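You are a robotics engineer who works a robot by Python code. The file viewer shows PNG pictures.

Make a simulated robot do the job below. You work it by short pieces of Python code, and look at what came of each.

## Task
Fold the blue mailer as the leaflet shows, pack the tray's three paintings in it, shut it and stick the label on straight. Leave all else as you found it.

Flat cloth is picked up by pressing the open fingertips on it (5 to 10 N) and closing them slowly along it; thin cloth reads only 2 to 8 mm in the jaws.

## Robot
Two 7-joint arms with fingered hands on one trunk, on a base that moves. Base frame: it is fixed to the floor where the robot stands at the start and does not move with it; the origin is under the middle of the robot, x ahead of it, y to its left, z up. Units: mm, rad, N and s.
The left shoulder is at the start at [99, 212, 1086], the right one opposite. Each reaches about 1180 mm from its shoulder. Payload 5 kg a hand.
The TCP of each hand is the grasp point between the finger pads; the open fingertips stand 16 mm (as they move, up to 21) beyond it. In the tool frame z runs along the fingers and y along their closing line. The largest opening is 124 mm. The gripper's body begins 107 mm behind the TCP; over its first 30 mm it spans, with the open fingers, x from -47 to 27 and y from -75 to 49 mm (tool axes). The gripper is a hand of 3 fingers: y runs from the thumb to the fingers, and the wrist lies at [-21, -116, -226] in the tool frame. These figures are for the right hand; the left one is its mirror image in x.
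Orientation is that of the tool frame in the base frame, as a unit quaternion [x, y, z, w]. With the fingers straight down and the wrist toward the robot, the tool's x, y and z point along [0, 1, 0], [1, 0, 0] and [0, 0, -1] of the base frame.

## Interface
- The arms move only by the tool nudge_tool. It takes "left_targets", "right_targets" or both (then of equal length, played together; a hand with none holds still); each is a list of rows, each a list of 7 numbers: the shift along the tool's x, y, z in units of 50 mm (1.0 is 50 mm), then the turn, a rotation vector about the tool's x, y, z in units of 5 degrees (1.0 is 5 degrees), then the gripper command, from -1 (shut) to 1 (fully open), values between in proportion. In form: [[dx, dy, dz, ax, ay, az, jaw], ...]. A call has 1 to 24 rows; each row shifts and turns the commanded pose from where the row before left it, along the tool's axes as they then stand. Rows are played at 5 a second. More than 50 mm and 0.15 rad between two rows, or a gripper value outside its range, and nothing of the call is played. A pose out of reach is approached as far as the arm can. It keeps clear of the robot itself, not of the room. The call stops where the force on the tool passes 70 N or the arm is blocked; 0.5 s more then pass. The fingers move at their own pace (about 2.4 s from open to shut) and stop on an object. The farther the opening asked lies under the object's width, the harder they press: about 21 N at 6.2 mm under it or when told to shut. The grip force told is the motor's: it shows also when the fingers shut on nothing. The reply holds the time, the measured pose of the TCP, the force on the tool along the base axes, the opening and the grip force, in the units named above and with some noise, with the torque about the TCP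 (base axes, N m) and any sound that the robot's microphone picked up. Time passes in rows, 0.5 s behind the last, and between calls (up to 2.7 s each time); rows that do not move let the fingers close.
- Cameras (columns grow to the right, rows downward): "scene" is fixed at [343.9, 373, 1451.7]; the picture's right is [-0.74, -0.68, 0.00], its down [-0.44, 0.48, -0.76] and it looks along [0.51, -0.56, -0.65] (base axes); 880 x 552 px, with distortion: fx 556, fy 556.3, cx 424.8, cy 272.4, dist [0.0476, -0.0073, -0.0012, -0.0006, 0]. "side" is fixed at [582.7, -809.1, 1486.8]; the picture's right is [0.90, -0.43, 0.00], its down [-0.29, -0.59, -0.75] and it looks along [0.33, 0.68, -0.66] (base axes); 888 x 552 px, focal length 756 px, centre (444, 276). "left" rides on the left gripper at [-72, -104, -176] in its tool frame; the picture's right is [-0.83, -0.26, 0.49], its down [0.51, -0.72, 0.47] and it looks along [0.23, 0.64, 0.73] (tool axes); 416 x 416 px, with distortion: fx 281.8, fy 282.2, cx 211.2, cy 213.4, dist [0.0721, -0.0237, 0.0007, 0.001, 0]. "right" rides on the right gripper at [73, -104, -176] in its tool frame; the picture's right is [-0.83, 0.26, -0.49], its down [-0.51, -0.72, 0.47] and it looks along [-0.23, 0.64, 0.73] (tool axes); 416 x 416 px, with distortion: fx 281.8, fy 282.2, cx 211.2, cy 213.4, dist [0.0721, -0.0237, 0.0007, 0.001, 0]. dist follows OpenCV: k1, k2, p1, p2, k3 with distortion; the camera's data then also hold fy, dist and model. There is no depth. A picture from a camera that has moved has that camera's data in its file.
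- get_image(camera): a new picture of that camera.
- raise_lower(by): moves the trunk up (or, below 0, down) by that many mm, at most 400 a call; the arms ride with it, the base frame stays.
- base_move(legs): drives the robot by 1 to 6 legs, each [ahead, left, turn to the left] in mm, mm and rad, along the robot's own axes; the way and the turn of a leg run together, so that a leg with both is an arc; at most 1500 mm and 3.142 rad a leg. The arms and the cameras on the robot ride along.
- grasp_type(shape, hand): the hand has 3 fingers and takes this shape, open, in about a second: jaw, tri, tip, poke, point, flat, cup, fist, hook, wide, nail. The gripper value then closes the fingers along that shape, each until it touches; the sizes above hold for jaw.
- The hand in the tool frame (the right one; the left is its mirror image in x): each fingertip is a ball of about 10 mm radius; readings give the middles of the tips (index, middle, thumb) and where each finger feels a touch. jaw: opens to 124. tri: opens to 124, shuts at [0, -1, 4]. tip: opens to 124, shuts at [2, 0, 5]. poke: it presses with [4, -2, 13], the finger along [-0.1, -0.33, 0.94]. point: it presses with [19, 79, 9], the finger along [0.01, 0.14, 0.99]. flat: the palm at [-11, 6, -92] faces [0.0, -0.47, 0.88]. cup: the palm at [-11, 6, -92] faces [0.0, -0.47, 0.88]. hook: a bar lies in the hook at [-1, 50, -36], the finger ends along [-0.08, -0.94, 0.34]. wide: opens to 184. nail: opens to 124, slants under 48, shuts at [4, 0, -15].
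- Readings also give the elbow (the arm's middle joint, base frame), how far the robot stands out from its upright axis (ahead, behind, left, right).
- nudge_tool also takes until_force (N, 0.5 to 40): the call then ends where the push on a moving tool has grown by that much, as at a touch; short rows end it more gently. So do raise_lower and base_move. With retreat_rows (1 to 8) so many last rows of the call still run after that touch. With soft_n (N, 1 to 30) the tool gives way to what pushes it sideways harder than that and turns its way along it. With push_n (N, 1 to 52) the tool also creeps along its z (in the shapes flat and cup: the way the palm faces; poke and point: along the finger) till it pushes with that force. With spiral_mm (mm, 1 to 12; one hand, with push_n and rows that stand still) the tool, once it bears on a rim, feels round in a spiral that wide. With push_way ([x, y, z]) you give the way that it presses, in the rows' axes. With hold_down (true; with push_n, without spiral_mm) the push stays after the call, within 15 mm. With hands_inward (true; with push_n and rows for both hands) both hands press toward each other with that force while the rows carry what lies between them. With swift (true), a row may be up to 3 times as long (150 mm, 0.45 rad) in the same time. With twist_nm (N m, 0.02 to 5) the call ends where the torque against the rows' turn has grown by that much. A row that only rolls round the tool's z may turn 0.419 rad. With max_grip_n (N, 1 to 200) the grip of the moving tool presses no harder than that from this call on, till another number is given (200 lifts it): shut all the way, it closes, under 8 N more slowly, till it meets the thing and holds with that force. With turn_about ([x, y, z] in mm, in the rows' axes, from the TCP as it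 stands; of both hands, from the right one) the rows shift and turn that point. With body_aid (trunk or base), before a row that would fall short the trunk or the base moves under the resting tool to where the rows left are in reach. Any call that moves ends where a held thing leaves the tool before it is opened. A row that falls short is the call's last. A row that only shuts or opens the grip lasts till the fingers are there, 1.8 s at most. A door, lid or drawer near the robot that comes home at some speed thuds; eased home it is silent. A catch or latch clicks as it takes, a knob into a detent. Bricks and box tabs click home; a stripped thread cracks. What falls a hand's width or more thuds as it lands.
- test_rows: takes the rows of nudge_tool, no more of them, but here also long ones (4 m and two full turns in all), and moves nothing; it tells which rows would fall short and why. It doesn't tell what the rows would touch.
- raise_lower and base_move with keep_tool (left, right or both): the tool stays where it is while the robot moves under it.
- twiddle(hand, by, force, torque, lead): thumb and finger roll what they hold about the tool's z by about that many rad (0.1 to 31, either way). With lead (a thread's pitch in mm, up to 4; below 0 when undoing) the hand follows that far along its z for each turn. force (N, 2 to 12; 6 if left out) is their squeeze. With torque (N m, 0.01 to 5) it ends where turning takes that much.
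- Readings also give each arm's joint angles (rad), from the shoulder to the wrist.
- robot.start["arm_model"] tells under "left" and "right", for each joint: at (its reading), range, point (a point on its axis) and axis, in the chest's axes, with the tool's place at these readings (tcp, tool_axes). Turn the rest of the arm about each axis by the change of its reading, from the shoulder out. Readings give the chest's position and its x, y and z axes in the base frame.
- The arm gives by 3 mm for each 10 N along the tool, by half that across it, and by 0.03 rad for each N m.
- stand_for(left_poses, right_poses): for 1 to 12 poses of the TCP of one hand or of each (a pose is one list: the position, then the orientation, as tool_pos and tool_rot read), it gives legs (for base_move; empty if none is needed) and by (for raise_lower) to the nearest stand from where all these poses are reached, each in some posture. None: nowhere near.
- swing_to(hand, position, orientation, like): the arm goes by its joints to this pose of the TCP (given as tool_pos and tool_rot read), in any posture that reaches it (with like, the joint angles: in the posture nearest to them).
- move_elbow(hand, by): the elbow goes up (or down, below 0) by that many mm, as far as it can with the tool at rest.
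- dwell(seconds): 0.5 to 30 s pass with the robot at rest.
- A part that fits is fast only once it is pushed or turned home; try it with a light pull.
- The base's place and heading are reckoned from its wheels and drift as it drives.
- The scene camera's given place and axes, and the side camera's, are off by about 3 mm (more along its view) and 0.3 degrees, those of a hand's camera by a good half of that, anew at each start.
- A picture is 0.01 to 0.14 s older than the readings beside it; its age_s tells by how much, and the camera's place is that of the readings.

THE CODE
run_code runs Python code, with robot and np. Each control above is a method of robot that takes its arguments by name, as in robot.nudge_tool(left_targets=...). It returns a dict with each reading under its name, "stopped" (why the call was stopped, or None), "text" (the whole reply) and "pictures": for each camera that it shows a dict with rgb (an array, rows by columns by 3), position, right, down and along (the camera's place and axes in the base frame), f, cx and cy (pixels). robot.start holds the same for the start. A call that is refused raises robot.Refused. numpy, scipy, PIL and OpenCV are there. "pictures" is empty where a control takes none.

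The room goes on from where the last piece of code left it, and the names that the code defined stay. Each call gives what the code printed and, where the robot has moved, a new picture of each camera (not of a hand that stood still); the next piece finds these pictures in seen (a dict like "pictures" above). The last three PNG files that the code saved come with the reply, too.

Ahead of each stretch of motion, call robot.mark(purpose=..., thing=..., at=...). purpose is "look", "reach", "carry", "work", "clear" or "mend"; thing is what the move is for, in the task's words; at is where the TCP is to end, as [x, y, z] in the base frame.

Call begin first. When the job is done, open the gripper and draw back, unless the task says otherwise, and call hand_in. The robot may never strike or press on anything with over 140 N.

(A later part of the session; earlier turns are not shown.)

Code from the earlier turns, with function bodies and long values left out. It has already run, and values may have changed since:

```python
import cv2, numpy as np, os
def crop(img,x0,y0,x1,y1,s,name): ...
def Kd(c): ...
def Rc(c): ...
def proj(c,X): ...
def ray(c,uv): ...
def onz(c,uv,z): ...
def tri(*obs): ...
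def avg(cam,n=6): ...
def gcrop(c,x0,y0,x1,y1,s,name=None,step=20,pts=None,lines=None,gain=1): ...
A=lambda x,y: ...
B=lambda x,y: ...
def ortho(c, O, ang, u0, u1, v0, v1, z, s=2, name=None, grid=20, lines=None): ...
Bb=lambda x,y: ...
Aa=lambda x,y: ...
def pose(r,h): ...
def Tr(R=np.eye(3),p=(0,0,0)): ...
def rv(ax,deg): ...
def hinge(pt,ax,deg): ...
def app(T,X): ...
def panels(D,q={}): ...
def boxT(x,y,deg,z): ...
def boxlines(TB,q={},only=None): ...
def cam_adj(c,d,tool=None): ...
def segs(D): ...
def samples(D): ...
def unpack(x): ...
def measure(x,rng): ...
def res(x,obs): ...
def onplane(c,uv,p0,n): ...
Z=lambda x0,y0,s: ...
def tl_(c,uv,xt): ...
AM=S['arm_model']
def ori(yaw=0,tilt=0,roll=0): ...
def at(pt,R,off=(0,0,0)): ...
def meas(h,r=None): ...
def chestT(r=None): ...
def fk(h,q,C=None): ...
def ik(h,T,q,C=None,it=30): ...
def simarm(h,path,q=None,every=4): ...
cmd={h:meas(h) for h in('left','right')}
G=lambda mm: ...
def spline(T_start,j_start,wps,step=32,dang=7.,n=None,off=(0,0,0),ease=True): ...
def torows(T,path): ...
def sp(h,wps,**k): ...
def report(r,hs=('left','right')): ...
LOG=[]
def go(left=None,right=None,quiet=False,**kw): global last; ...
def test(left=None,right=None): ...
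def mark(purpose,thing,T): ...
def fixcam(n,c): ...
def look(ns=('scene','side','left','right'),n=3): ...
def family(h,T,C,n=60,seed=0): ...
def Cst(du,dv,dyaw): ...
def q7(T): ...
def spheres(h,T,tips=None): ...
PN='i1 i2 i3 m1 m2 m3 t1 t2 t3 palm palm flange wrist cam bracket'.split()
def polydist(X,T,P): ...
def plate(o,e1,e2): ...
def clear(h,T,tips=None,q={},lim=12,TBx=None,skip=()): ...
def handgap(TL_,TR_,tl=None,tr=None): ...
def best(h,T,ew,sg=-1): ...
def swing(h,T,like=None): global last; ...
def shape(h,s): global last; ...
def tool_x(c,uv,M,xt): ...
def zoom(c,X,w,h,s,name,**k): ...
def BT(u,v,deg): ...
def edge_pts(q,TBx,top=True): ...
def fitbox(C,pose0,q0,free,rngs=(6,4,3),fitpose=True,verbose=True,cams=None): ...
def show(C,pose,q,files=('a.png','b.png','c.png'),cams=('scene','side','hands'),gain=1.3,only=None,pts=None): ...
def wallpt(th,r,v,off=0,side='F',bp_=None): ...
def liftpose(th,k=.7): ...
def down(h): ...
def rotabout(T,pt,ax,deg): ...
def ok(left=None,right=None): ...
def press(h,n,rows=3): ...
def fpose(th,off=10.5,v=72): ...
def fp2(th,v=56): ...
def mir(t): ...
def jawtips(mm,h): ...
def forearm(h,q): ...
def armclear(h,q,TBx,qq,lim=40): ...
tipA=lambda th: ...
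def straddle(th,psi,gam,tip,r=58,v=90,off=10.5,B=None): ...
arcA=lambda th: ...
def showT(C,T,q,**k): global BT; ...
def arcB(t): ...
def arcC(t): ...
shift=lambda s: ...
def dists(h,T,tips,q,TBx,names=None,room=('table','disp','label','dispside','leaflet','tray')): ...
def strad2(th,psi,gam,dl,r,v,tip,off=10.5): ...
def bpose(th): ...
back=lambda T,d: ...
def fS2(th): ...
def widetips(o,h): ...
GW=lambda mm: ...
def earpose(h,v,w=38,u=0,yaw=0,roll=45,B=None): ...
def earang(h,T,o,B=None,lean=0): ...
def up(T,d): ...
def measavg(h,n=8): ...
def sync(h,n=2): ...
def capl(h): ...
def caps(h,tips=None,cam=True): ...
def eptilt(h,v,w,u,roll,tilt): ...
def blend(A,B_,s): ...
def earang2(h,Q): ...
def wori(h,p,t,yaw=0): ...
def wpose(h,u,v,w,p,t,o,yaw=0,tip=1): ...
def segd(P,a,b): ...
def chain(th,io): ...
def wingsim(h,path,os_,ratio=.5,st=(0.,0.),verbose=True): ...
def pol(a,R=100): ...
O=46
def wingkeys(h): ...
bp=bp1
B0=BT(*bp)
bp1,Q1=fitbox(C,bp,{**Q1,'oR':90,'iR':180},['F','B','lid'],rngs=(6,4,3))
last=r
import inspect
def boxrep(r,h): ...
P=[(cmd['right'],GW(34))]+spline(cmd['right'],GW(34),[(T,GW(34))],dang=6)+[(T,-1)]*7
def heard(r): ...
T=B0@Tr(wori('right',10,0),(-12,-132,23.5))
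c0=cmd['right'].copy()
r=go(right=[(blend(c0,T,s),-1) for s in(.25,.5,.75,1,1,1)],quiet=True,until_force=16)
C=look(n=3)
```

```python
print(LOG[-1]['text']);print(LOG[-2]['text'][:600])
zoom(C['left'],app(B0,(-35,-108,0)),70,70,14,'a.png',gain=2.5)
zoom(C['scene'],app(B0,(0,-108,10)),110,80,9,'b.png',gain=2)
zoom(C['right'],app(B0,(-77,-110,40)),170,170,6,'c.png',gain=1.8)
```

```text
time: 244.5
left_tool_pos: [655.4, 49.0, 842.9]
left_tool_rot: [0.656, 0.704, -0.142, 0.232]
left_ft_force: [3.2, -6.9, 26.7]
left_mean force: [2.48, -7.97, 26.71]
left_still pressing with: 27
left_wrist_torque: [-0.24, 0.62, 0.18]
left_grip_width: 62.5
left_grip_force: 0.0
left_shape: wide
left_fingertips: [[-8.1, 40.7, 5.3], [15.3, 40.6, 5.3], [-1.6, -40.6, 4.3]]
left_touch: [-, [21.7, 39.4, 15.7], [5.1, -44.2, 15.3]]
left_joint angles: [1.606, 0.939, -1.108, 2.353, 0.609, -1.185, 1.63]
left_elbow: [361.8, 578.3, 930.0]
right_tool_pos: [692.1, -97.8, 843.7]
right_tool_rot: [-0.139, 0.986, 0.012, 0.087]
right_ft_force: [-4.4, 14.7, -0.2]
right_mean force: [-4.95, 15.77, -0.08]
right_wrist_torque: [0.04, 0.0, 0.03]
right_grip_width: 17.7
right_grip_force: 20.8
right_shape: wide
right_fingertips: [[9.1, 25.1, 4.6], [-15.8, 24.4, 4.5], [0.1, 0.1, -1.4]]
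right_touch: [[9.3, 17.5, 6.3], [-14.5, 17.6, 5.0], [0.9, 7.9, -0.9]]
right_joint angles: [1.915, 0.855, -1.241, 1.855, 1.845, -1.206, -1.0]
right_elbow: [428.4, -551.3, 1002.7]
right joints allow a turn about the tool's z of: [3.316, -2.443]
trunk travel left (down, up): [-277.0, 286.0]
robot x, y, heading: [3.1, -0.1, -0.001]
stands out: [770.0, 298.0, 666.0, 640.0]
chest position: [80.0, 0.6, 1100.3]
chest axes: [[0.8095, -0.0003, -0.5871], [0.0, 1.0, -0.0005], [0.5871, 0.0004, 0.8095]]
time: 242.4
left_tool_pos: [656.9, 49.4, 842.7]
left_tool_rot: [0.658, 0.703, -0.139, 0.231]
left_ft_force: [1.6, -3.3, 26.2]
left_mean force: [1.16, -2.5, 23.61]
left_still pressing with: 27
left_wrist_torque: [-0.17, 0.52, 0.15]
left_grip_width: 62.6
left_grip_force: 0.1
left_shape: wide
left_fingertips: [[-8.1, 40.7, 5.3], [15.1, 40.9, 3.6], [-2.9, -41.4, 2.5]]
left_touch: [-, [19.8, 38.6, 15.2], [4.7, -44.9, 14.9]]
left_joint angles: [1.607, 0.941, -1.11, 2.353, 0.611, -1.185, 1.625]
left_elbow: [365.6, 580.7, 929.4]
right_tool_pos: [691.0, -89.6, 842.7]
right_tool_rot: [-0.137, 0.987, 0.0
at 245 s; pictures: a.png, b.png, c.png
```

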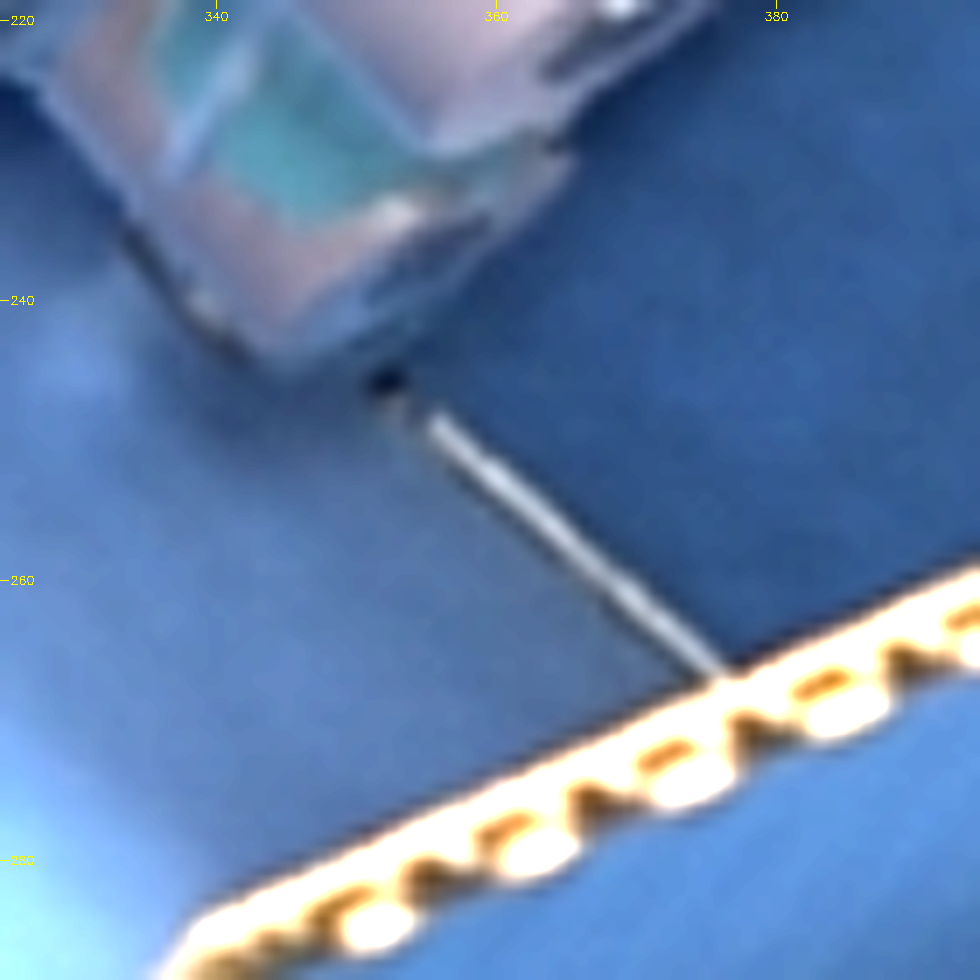

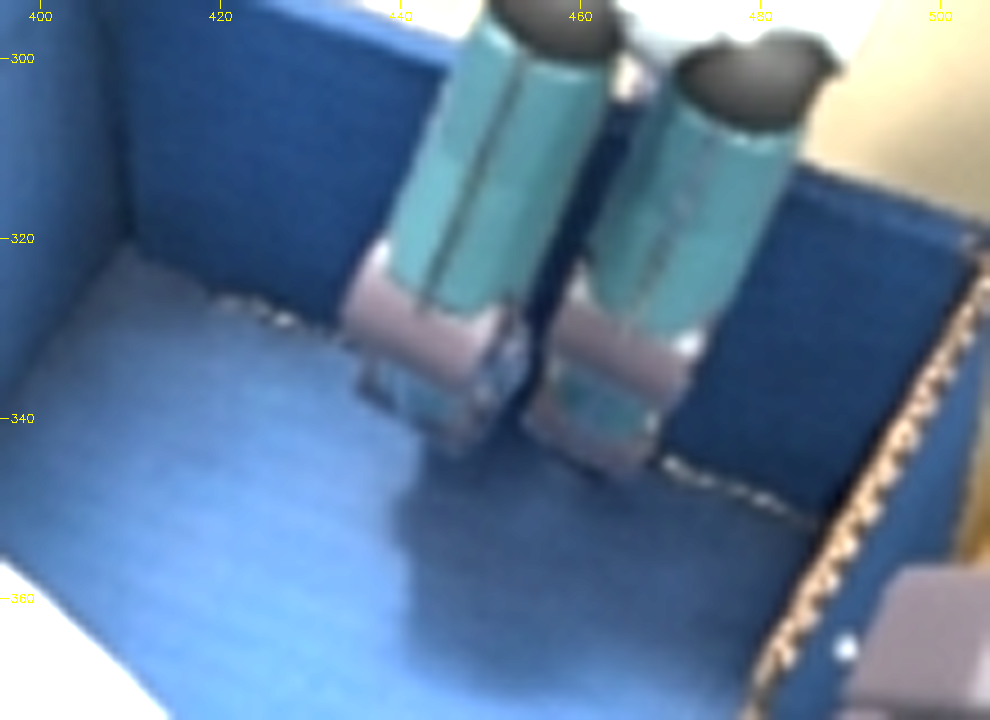

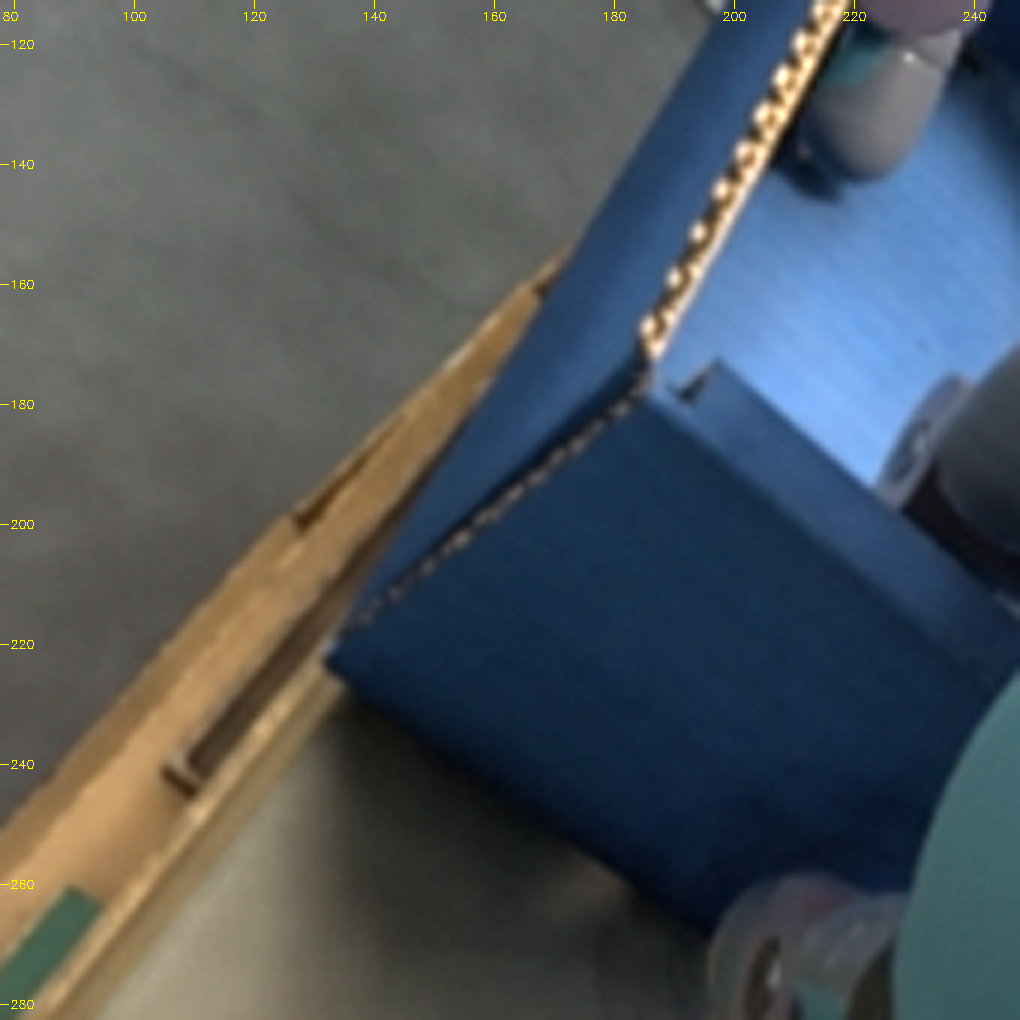

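```python
T=B0@Tr(wori('right',10,0),(-12,-132,20))
mark('work','mailer right inner wall',T)
c0=cmd['right'].copy()
r=go(right=[(blend(c0,T,s),-1) for s in(.5,1,1)],quiet=True)
boxrep(r,'right');boxrep(r,'left');heard(r)
C=look(n=3)
zoom(C['left'],app(B0,(-35,-108,0)),70,70,14,'a.png',gain=2.5)
zoom(C['right'],app(B0,(-77,-110,40)),170,170,6,'c.png',gain=1.8)
```

```text
245.6 right None open 18.4 21.0 F [-0.7 15.5  1.6] Tq [ 0.16 -0.    0.02] tcp [ -13.3 -125.5   21.9]
   tips [[-21.1, -102.2, 15.4], [3.0, -101.1, 20.4], [-13.5, -126.0, 23.3]] touch [[-21.3, -107.3, 15.2], [3.4, -107.1, 20.2], [-14.2, -117.0, 22.4]]
245.6 left None open 62.5 0.1 F [ 1.2 -9.5 26.5] Tq [-0.08  0.6   0.28] tcp [-8.4 24.8 21.9]
   tips [[29.8, 8.3, 25.9], [35.2, 28.5, 13.7], [-48.5, 28.3, 14.7]] touch [None, [34.4, 27.1, 2.2], [-50.2, 28.8, 2.6]]
EXTRA ["right joints allow a turn about the tool's z of: [3.316, -2.443]"]
at 246 s; pictures: scene, side, a.png, c.png
```

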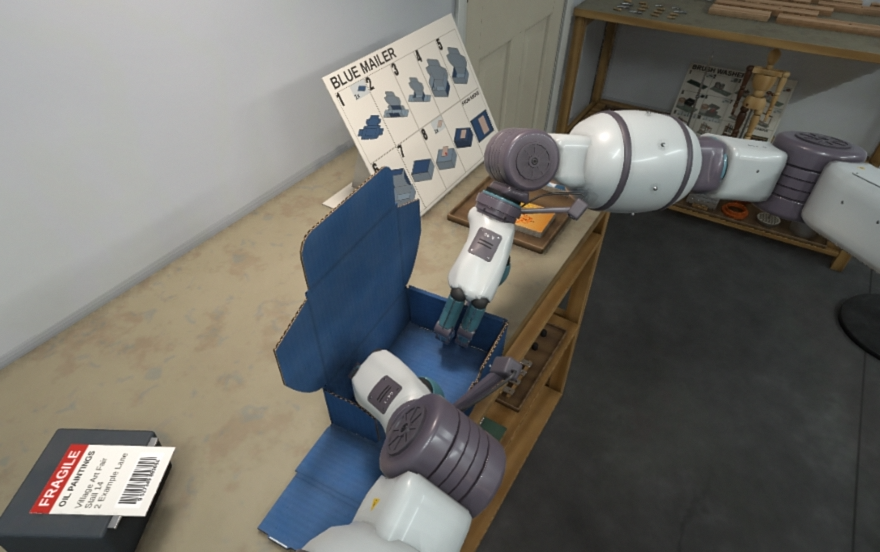

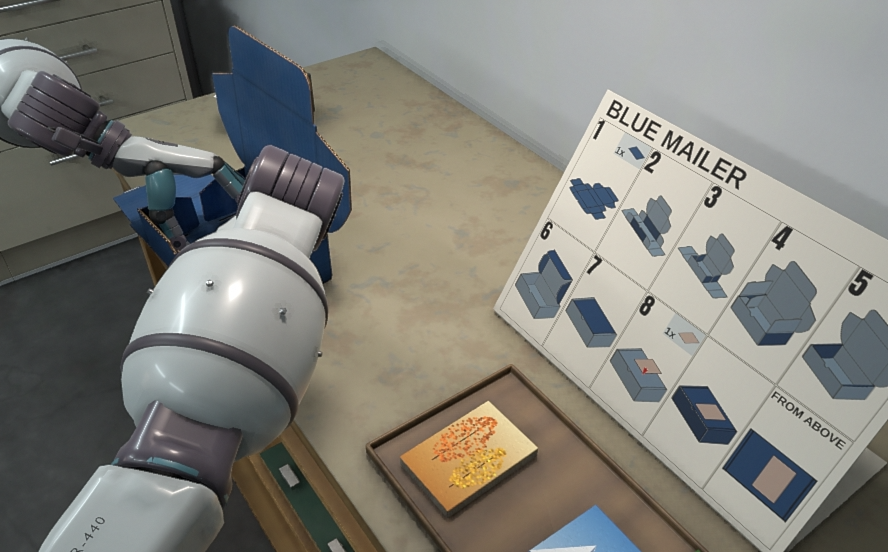

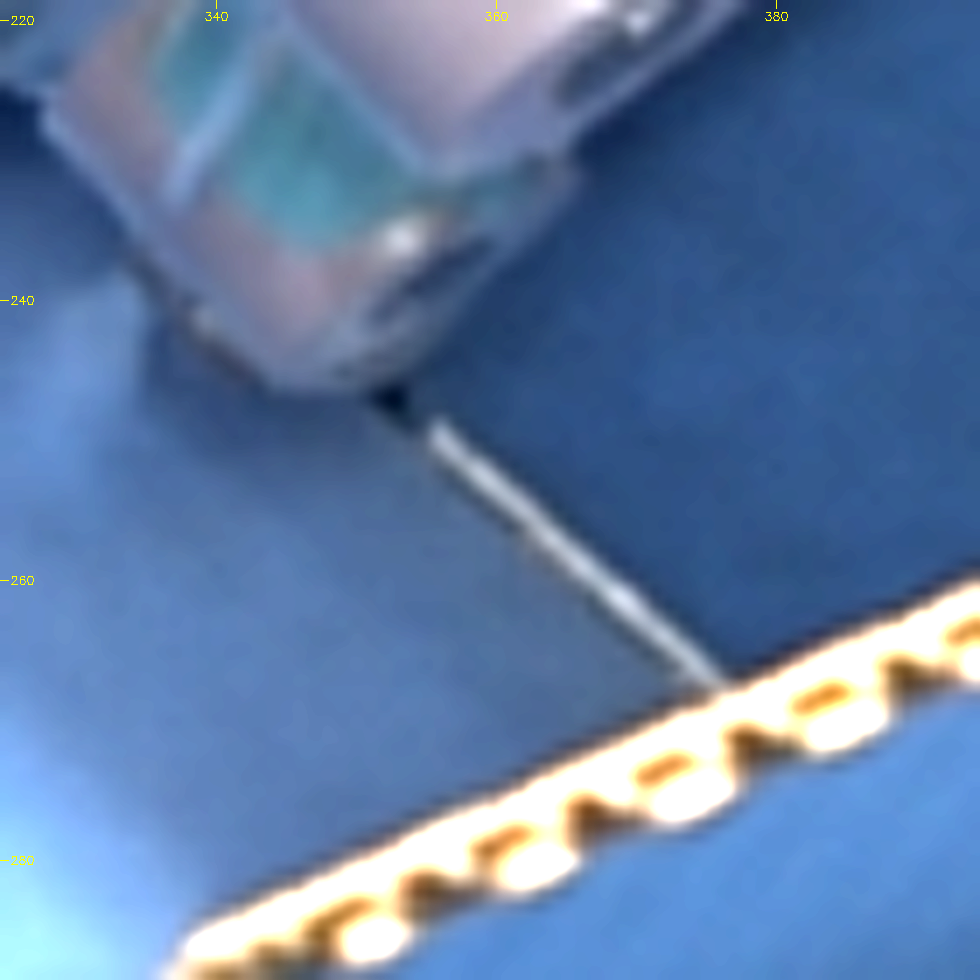

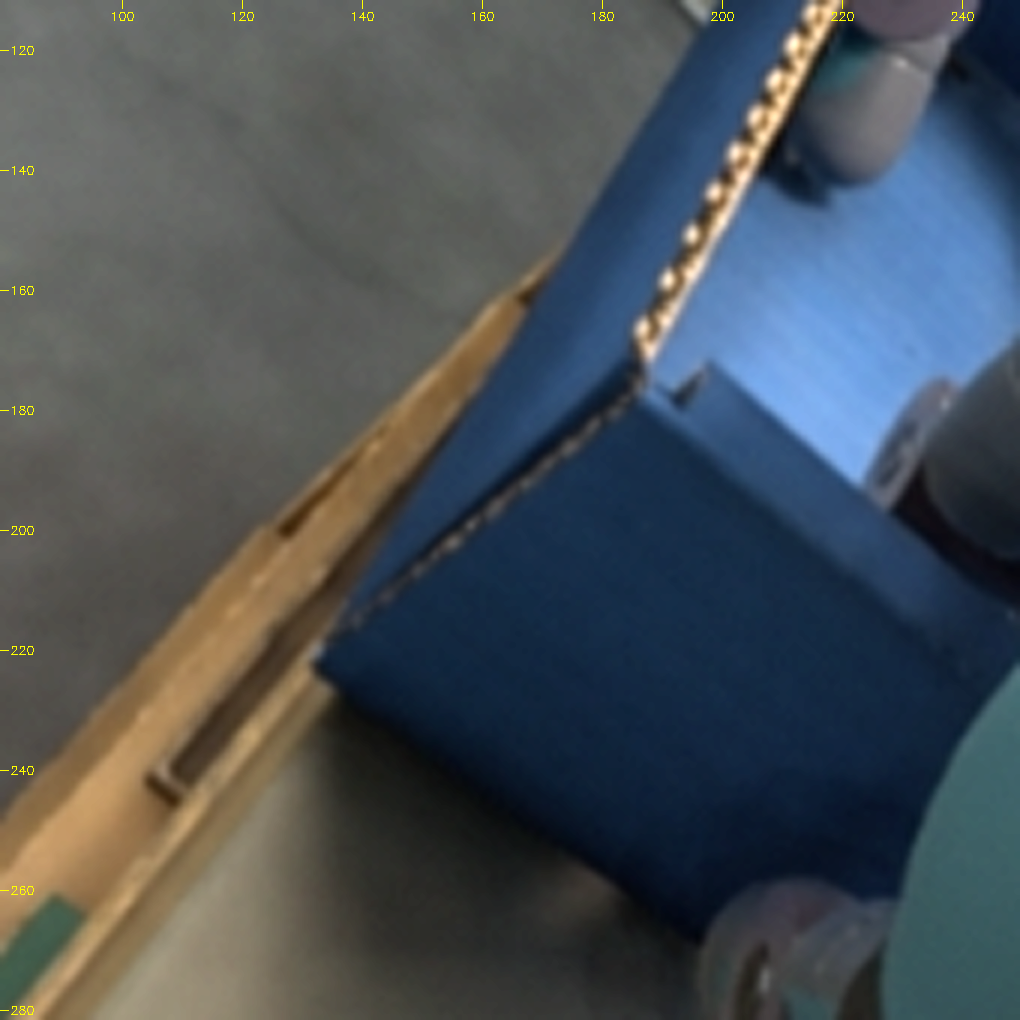

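```python
T=B0@Tr(wori('right',10,0),(-12,-112,26))
mark('clear','mailer right inner wall',T)
c0=cmd['right'].copy()
r=go(right=[(blend(c0,T,.5),GW(40)),(T,GW(56)),(T,GW(56)),(T,GW(56))],quiet=True)
boxrep(r,'right');boxrep(r,'left');heard(r)
C=look(n=3)
zoom(C['left'],app(B0,(0,-100,20)),170,170,6,'a.png',gain=1.7)
zoom(C['scene'],app(B0,(0,-60,30)),200,170,5,'b.png',gain=1.3)
zoom(C['right'],app(B0,(-77,-110,40)),170,170,6,'c.png',gain=1.8)
```

```text
247.7 right None open 57.4 0.1 F [-0.1 -0.1  0.8] Tq [ 0.02  0.03 -0.01] tcp [ -11.9 -111.9   24.9]
   tips [[-19.1, -74.0, 18.8], [4.2, -73.7, 22.9], [-12.0, -151.4, 22.3]] touch []
247.7 left None open 62.3 0.1 F [ 1.3 -4.7 27.3] Tq [0.03 0.76 0.35] tcp [-8.2 25.5 21.9]
   tips [[30.0, 9.0, 25.5], [34.2, 28.4, 14.7], [-49.5, 29.9, 15.1]] touch [None, [33.1, 28.1, 0.8], [-51.3, 32.1, 1.5]]
EXTRA ["right joints allow a turn about the tool's z of: [3.316, -2.443]", 'heard: click, click']
at 248 s; pictures: scene, right, side, a.png, b.png, c.png
```

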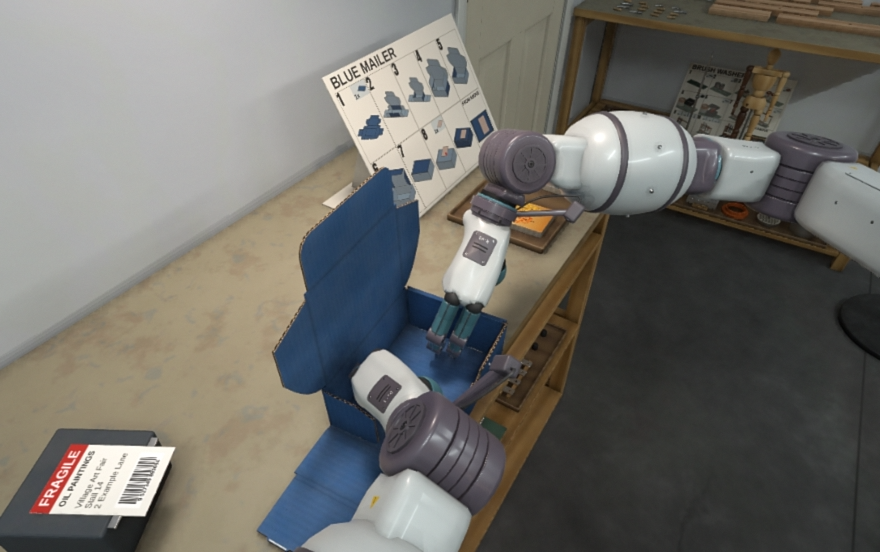

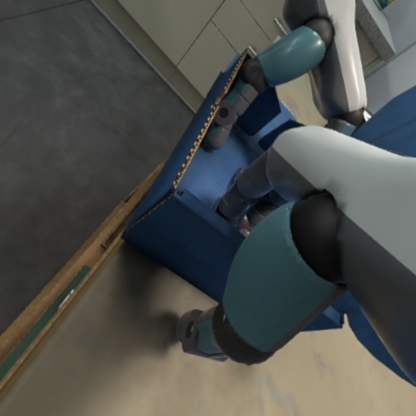

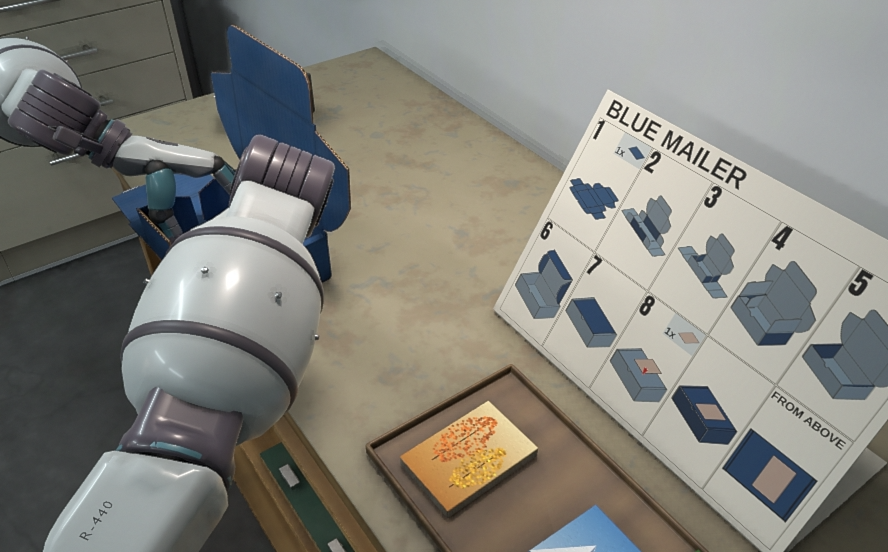

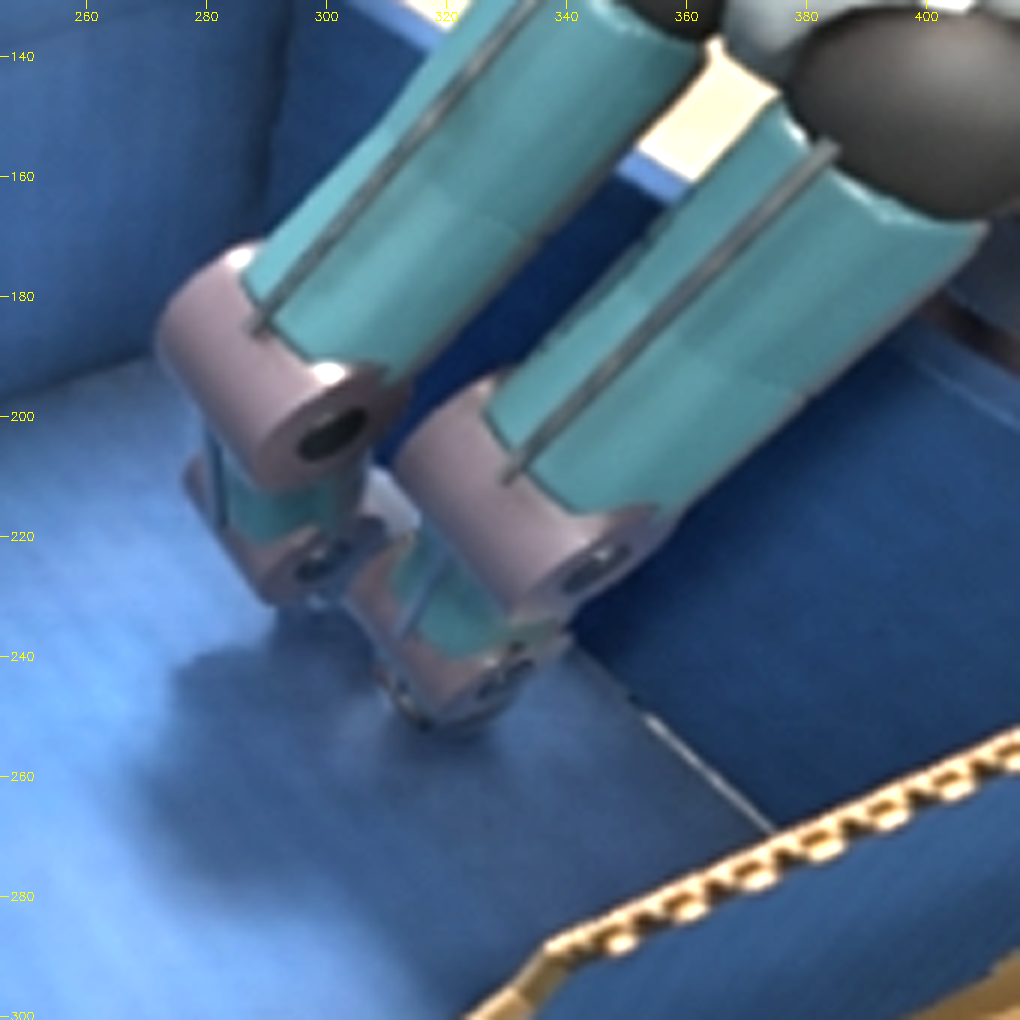

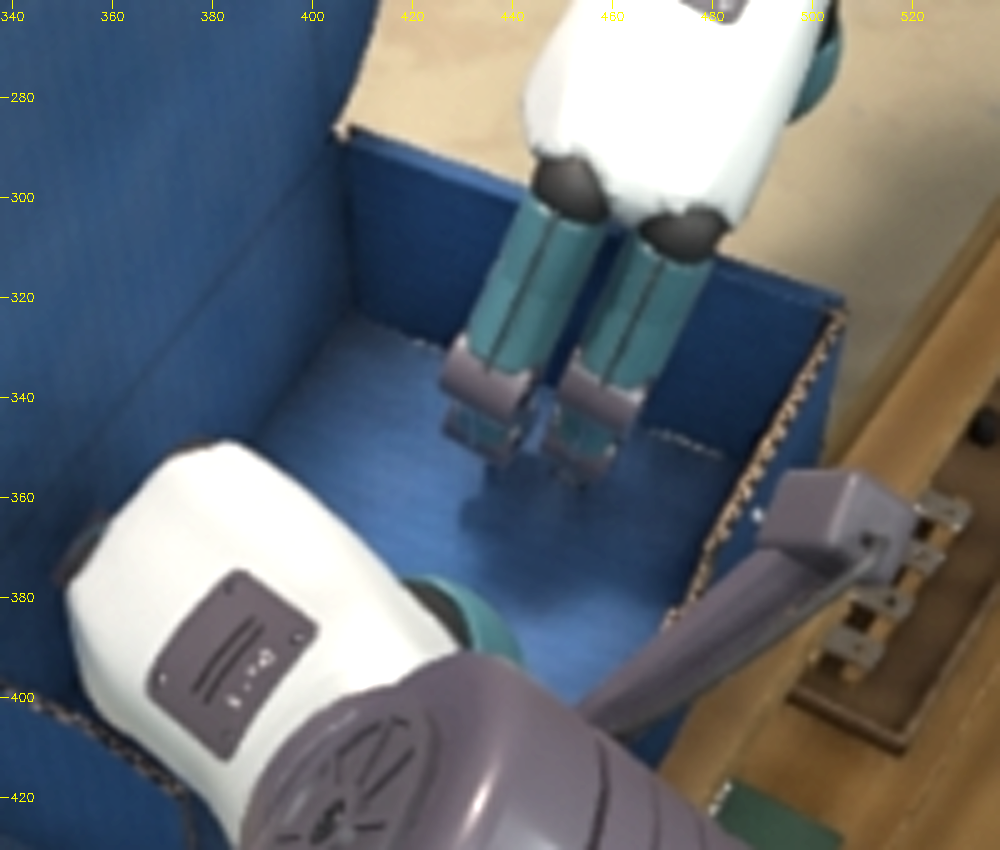

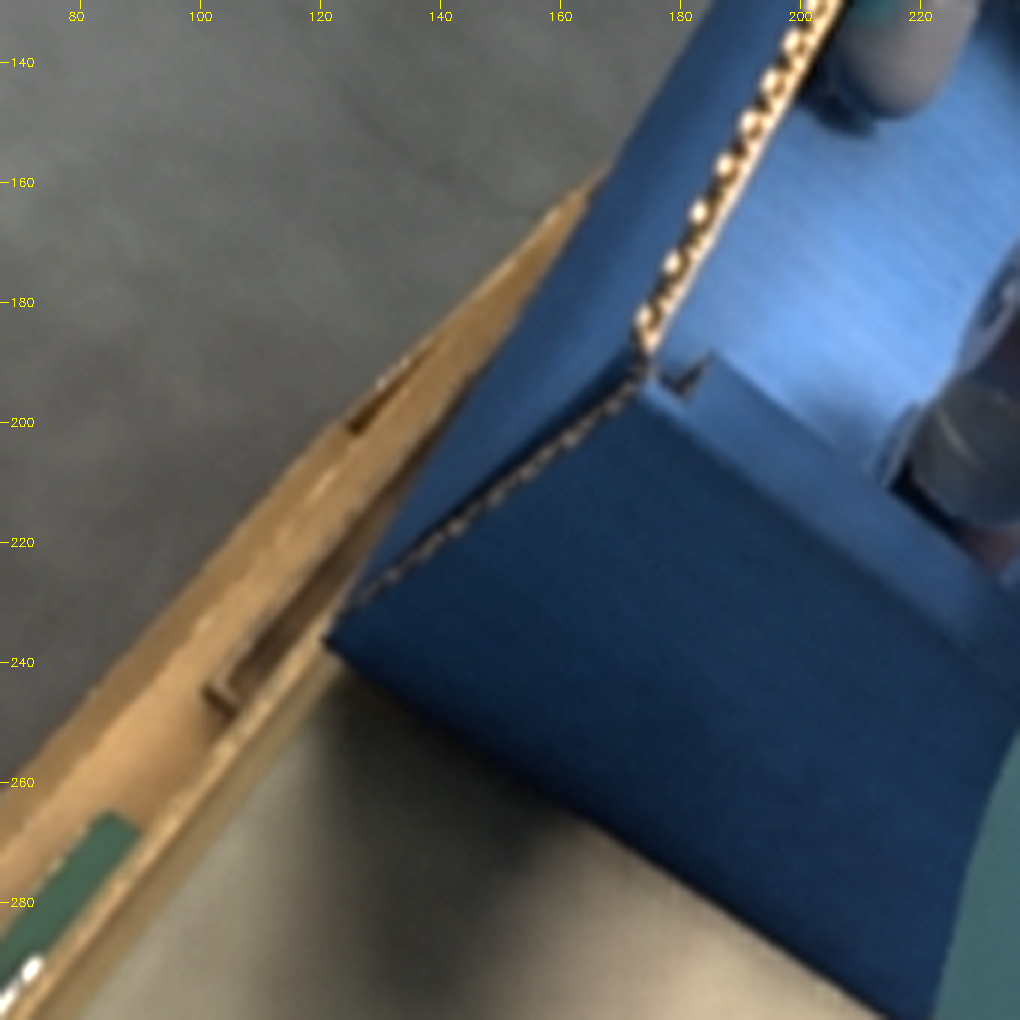

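```python
Q1.update(iR=180,oR=90)
bp0=np.array(bp);g=np.array(bp)+np.array([0.6,-6,0])
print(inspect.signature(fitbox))
bp,Qf=fitbox(C,g,Q1,['F','B','lid','dL','dR','oR'],(4,3,2))
show(C,bp,Qf)
```

```text
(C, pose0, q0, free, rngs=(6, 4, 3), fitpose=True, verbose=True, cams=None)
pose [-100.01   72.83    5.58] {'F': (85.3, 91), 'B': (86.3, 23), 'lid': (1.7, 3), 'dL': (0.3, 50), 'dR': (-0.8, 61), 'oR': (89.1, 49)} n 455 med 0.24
at 248 s; pictures: a.png, b.png, c.png
```

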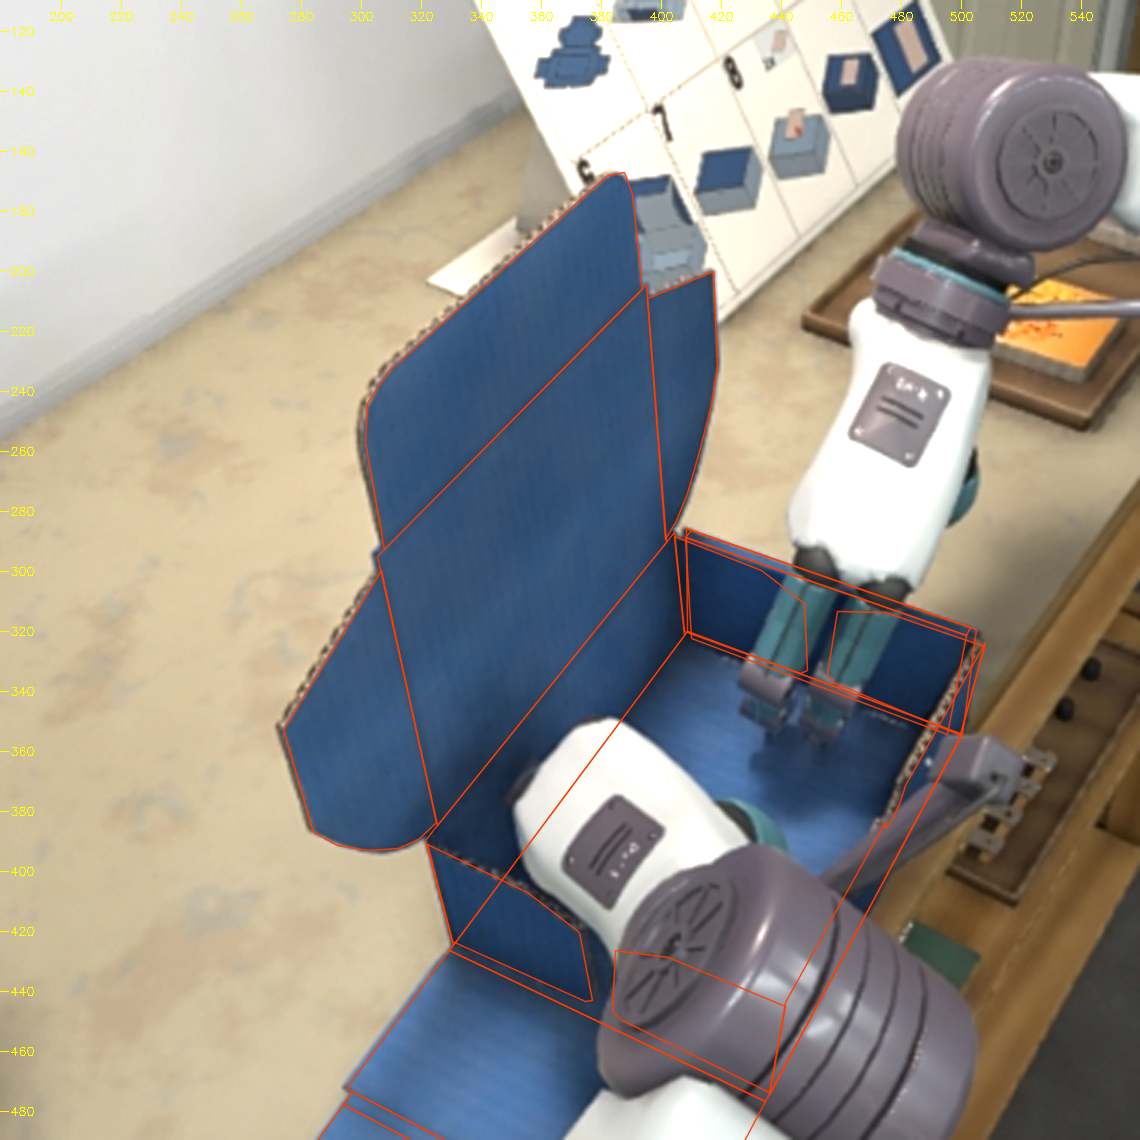

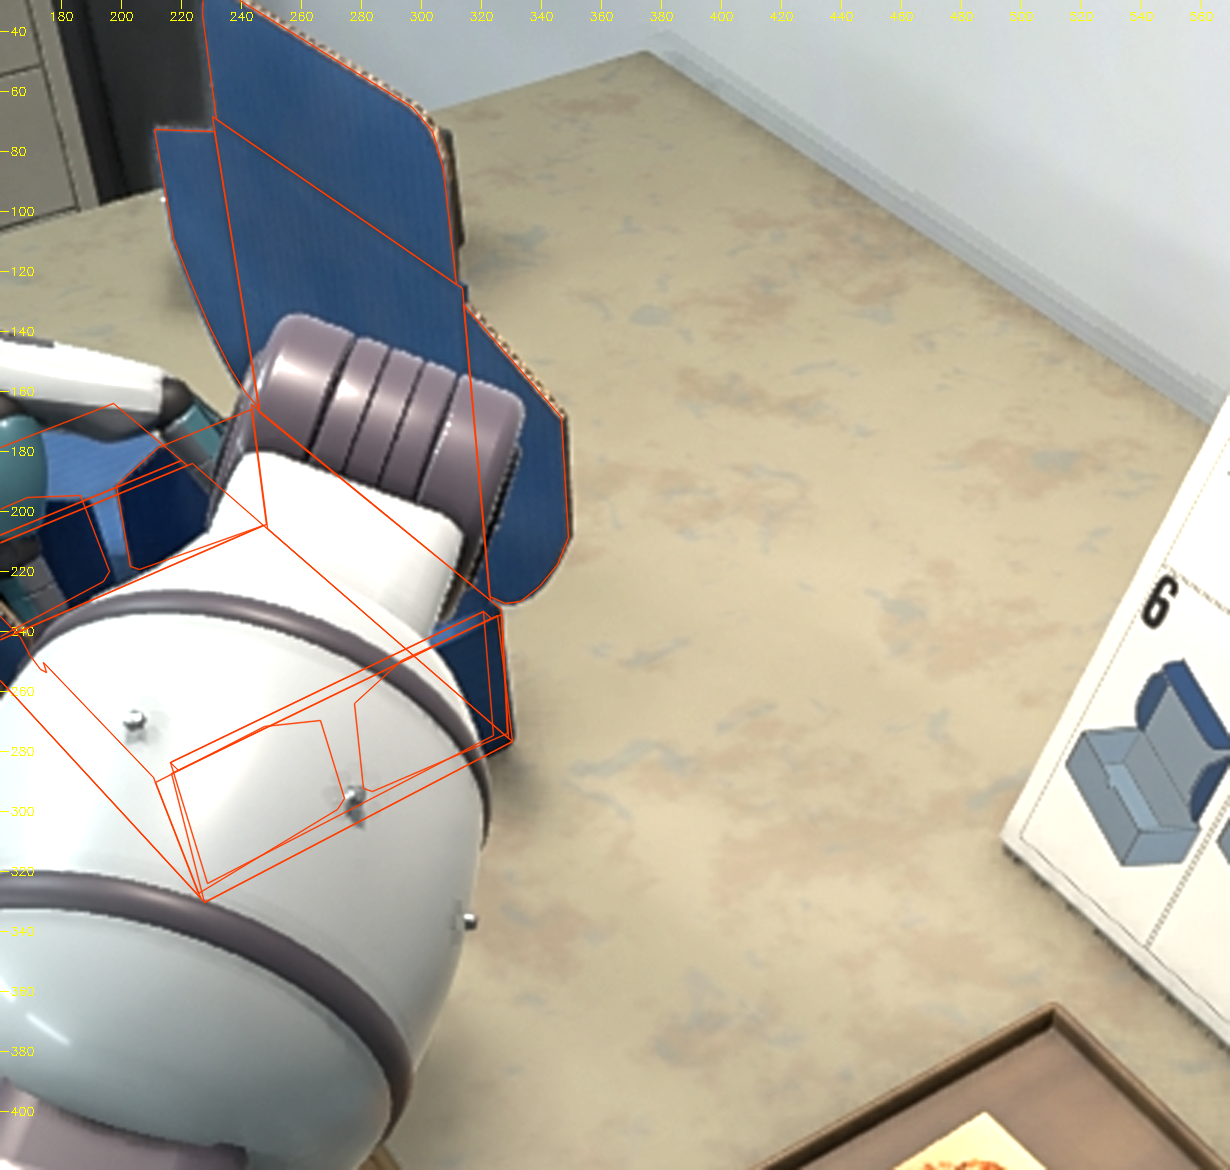

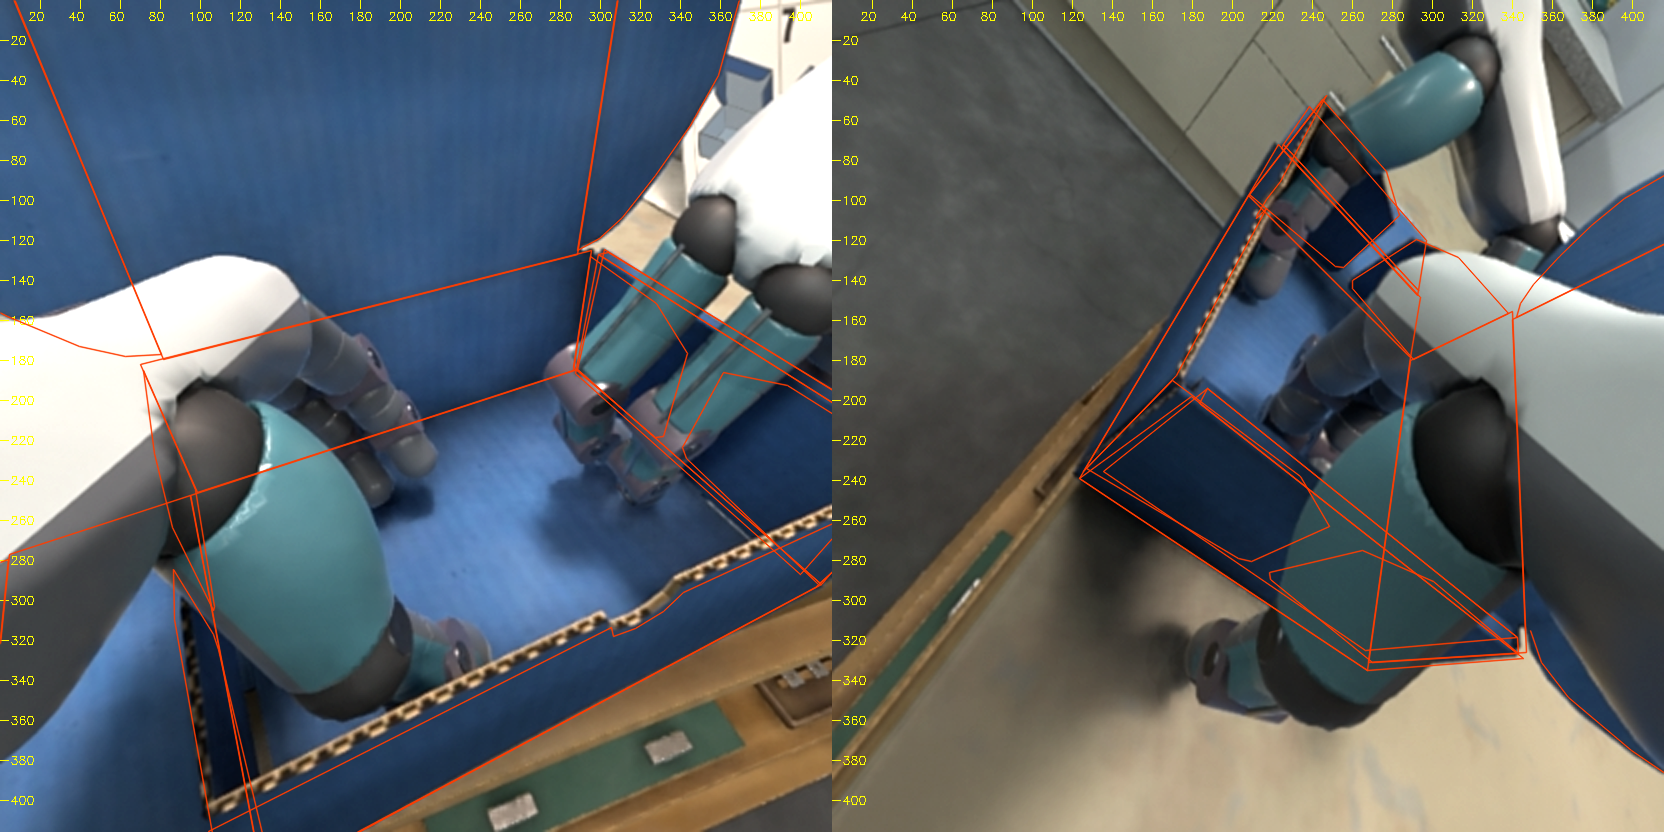

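```python
B0=BT(*bp);Bi=np.linalg.inv(B0);Q1.update(F=87,B=86.2,lid=1.7,oR=90,iR=180)
print(PN)
print((Bi@cmd['left']).round(3))
```

```text
['i1', 'i2', 'i3', 'm1', 'm2', 'm3', 't1', 't2', 't3', 'palm', 'palm', 'flange', 'wrist', 'cam', 'bracket']
[[ 0.203  0.979  0.004 -8.147]
 [ 0.837 -0.172 -0.519 29.549]
 [-0.508  0.109 -0.855 21.7  ]
 [ 0.     0.     0.     1.   ]]
at 248 s; pictures: none, as the robot has not moved
```

```python
Q=dict(Q1);QW={}
def keysL(h='left'):
    KF=[(-103,178,-20,60,16,1,22),(-62,170.5,-29,60,16,1,22),(-61,*pol(8,64),58,18,1,26),(-60,*pol(40,66),54,27,1,36),(-70,*pol(60,58),48,37,0,O),(-68,127,62,42,46,0,O),(-50,122,92,38,47,0,O),(-44,105,106,37,46,0,O),(-40,79,102,36,43,0,O)]
    Wk=[(wpose(h,u,v,w,p,t,o,tip=k),GW(o)) for u,v,w,p,t,k,o in KF]
    Wk+=[(wpose(h,*a,O,tip=2),GW(O)) for a in((-12,121.5,54,34,32),(-15,121.5,49,32,18),(-18,121.5,45,30,5))]
    return Wk
WL=keysL()
PLw=spline(WL[0][0],WL[0][1],WL[1:],step=14,dang=5,ease=False)
os_=[(j+1)*92 for T,j in PLw]
st=wingsim('left',PLw,os_)
print('table edge in box frame',[app(Bi,(-162,v,0)).round(1) for v in(200,240,280)])
q=np.array(last['left_joint angles'])
q=simarm('left',spline(cmd['left'],0,[(WL[0][0],0)]),q,every=100);q=simarm('left',PLw,q,every=3)
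print(AM['left']['range'])
```

```text
0 th 0 io 0 outer m3 23 r66 inner m3 26 r0 u-84 {}
1 th 0 io 0 outer m3 13 r58 inner m3 19 r0 u-76 {}
2 th 0 io 0 outer m2 7 r55 inner m2 19 r0 u-80 {}
3 th 0 io 0 outer m2 1 r55 inner m2 14 r0 u-80 {}
4 th 17 io 0 outer m2 1 r55 inner m2 14 r0 u-79 {'table': ('m3', 6.3)}
5 th 32 io 0 outer m2 0 r59 inner m2 10 r0 u-79 {}
6 th 45 io 0 outer m2 1 r64 inner m2 7 r0 u-79 {'table': ('t3', 2.7)}
7 th 56 io 0 outer m2 0 r70 inner m2 2 r0 u-83 {'table': ('t3', 4.9)}
8 th 65 io 7 outer m2 0 r72 inner m2 0 r0 u-76 {}
9 th 73 io 12 outer m3 3 r72 inner m2 0 r3 u-72 {}
10 th 78 io 10 outer m3 1 r72 inner m2 0 r9 u-69 {}
11 th 82 io 8 outer m3 0 r72 inner m3 0 r0 u-51 {}
12 th 85 io 8 outer i3 1 r63 inner m3 0 r0 u-49 {}
13 th 86 io 8 outer i3 0 r72 inner m3 0 r9 u-42 {}
14 th 86 io 15 outer i3 6 r72 inner i3 0 r6 u-53 {}
15 th 82 io 39 outer i3 15 r72 inner i3 0 r17 u-48 {}
16 th 78 io 59 outer t3 17 r72 inner i3 0 r31 u-44 {}
17 th 75 io 78 outer t3 1 r72 inner i3 0 r42 u-41 {}
18 th 85 io 74 outer t3 1 r72 inner i3 0 r39 u-40 {}
19 th 88 io 85 outer t3 0 r66 inner i3 0 r37 u-39 {'eFL': ('t3', 5.3)}
20 th 90 io 102 outer t3 0 r56 inner i3 0 r36 u-39 {'eFL': ('t3', 1.1)}
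21 th 91 io 110 outer t3 1 r52 inner i3 0 r38 u-37 {'eFL': ('t3', 0.6)}
22 th 91 io 116 outer t3 1 r50 inner i3 0 r41 u-35 {'eFL': ('t3', 0.7)}
23 th 90 io 121 outer t3 -0 r49 inner i3 0 r45 u-33 {'eFL': ('t3', 0.9)}
24 th 90 io 126 outer t3 0 r48 inner i3 0 r48 u-31 {'eFL': ('t3', 1.0)}
25 th 90 io 131 outer t3 0 r46 inner i3 1 r51 u-30 {'eFL': ('t3', 1.0)}
26 th 90 io 135 outer t3 0 r45 inner i3 1 r55 u-28 {'eFL': ('t3', 1.0)}
table edge in box frame [array([-49.3, 132.6,  -1. ]), array([-45.4, 172.4,  -1. ]), array([-41.5, 212.2,  -1. ])]
left 0 [ 1.61  0.95 -1.12  2.36  0.58 -1.17  1.58] err 0.000 elbow [-315.  679.  113.] wrist [-241.  248.  190.]
left 6 [ 1.59  1.14 -1.28  2.51  0.26 -0.99  1.11] err 0.019 elbow [-370.  738.  147.] wrist [-306.  300.  152.]
left 7 [ 1.58  1.18 -1.3   2.51  0.19 -0.94  1.03] err 0.067 elbow [-383.  748.  153.] wrist [-308.  311.  142.]
left 8 [ 1.57  1.21 -1.33  2.51  0.13 -0.9   0.96] err 0.111 elbow [-396.  758.  159.] wrist [-311.  324.  131.]
left 9 [ 1.55  1.25 -1.35  2.51  0.06 -0.84  0.88] err 0.151 elbow [-410.  768.  165.] wrist [-315.  338.  120.]
left 10 [ 1.53  1.29 -1.36  2.51 -0.01 -0.79  0.81] err 0.185 elbow [-425.  778.  173.] wrist [-319.  352.  109.]
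left 11 [ 1.51  1.33 -1.38  2.51 -0.08 -0.73  0.74] err 0.213 elbow [-441.  787.  181.] wrist [-325.  367.   98.]
left 12 [ 1.48  1.37 -1.39  2.51 -0.16 -0.67  0.67] err 0.233 elbow [-456.  795.  189.] wrist [-332.  382.   88.]
left 13 [ 1.45  1.41 -1.4   2.51 -0.24 -0.61  0.61] err 0.246 elbow [-472.  803.  199.] wrist [-339.  397.   79.]
left 14 [ 1.41  1.45 -1.41  2.51 -0.34 -0.55  0.56] err 0.252 elbow [-487.  809.  209.] wrist [-347.  412.   70.]
left 15 [ 1.38  1.49 -1.41  2.51 -0.44 -0.49  0.53] err 0.249 elbow [-500.  815.  219.] wrist [-355.  427.   63.]
left 16 [ 1.34  1.52 -1.4   2.51 -0.53 -0.45  0.51] err 0.243 elbow [-510.  818.  228.] wrist [-362.  437.   58.]
left 17 [ 1.32  1.53 -1.39  2.51 -0.57 -0.43  0.5 ] err 0.239 elbow [-515.  820.  232.] wrist [-365.  442.   56.]
left 0 [ 1.33  1.49 -1.38  2.51 -0.52 -0.42  0.47] err 0.132 elbow [-503.  816.  219.] wrist [-359.  429.   59.]
left 1 [ 1.35  1.47 -1.37  2.51 -0.48 -0.4   0.45] err 0.056 elbow [-496.  813.  213.] wrist [-353.  421.   64.]
left 2 [ 1.36  1.46 -1.37  2.51 -0.46 -0.39  0.43] err 0.021 elbow [-493.  811.  210.] wrist [-351.  417.   67.]
left 3 [ 1.37  1.48 -1.36  2.51 -0.43 -0.37  0.43] err 0.023 elbow [-495.  813.  215.] wrist [-347.  420.   73.]
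left 4 [ 1.41  1.5  -1.35  2.51 -0.34 -0.33  0.4 ] err 0.055 elbow [-501.  816.  226.] wrist [-339.  427.   88.]
left 5 [ 1.44  1.52 -1.34  2.51 -0.25 -0.3   0.35] err 0.077 elbow [-507.  818.  236.] wrist [-332.  434.  103.]
left 6 [ 1.47  1.54 -1.32  2.51 -0.2  -0.19  0.36] err 0.022 elbow [-512.  820.  244.] wrist [-325.  439.  118.]
left 9 [ 1.91  1.52 -1.65  2.41 -0.11  0.12  0.46] err 0.000 elbow [-499.  817.  249.] wrist [-273.  452.  137.]
left 12 [ 1.86  1.45 -1.59  2.27  0.1   0.39  0.41] err 0.000 elbow [-469.  806.  238.] wrist [-219.  459.  123.]
left 15 [ 1.96  1.42 -1.6   2.24  0.02  0.41  0.65] err 0.000 elbow [-453.  800.  243.] wrist [-191.  454.  156.]
left 18 [ 2.08  1.34 -1.68  2.26 -0.13  0.27  0.86] err 0.000 elbow [-416.  783.  248.] wrist [-188.  411.  175.]
left 21 [ 2.75  1.17 -2.39  2.33 -0.48 -0.03  1.37] err 0.000 elbow [-373.  749.  356.] wrist [-213.  367.  199.]
left 24 [ 2.96  0.95 -2.57  2.38  0.29 -0.25  0.83] err 0.000 elbow [-340.  689.  449.] wrist [-227.  321.  231.]
left 26 [ 2.97  0.85 -2.53  2.38  0.61 -0.39  0.65] err 0.000 elbow [-321.  652.  479.] wrist [-231.  285.  248.]
[[-1.15192, 2.96706], [-0.40143, 2.56563], [-2.56563, 2.56563], [0.03491, 2.51327], [-2.86234, 2.86234], [-2.00713, 2.00713], [-3.00197, 3.00197]]
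at 248 s; pictures: none, as the robot has not moved
```

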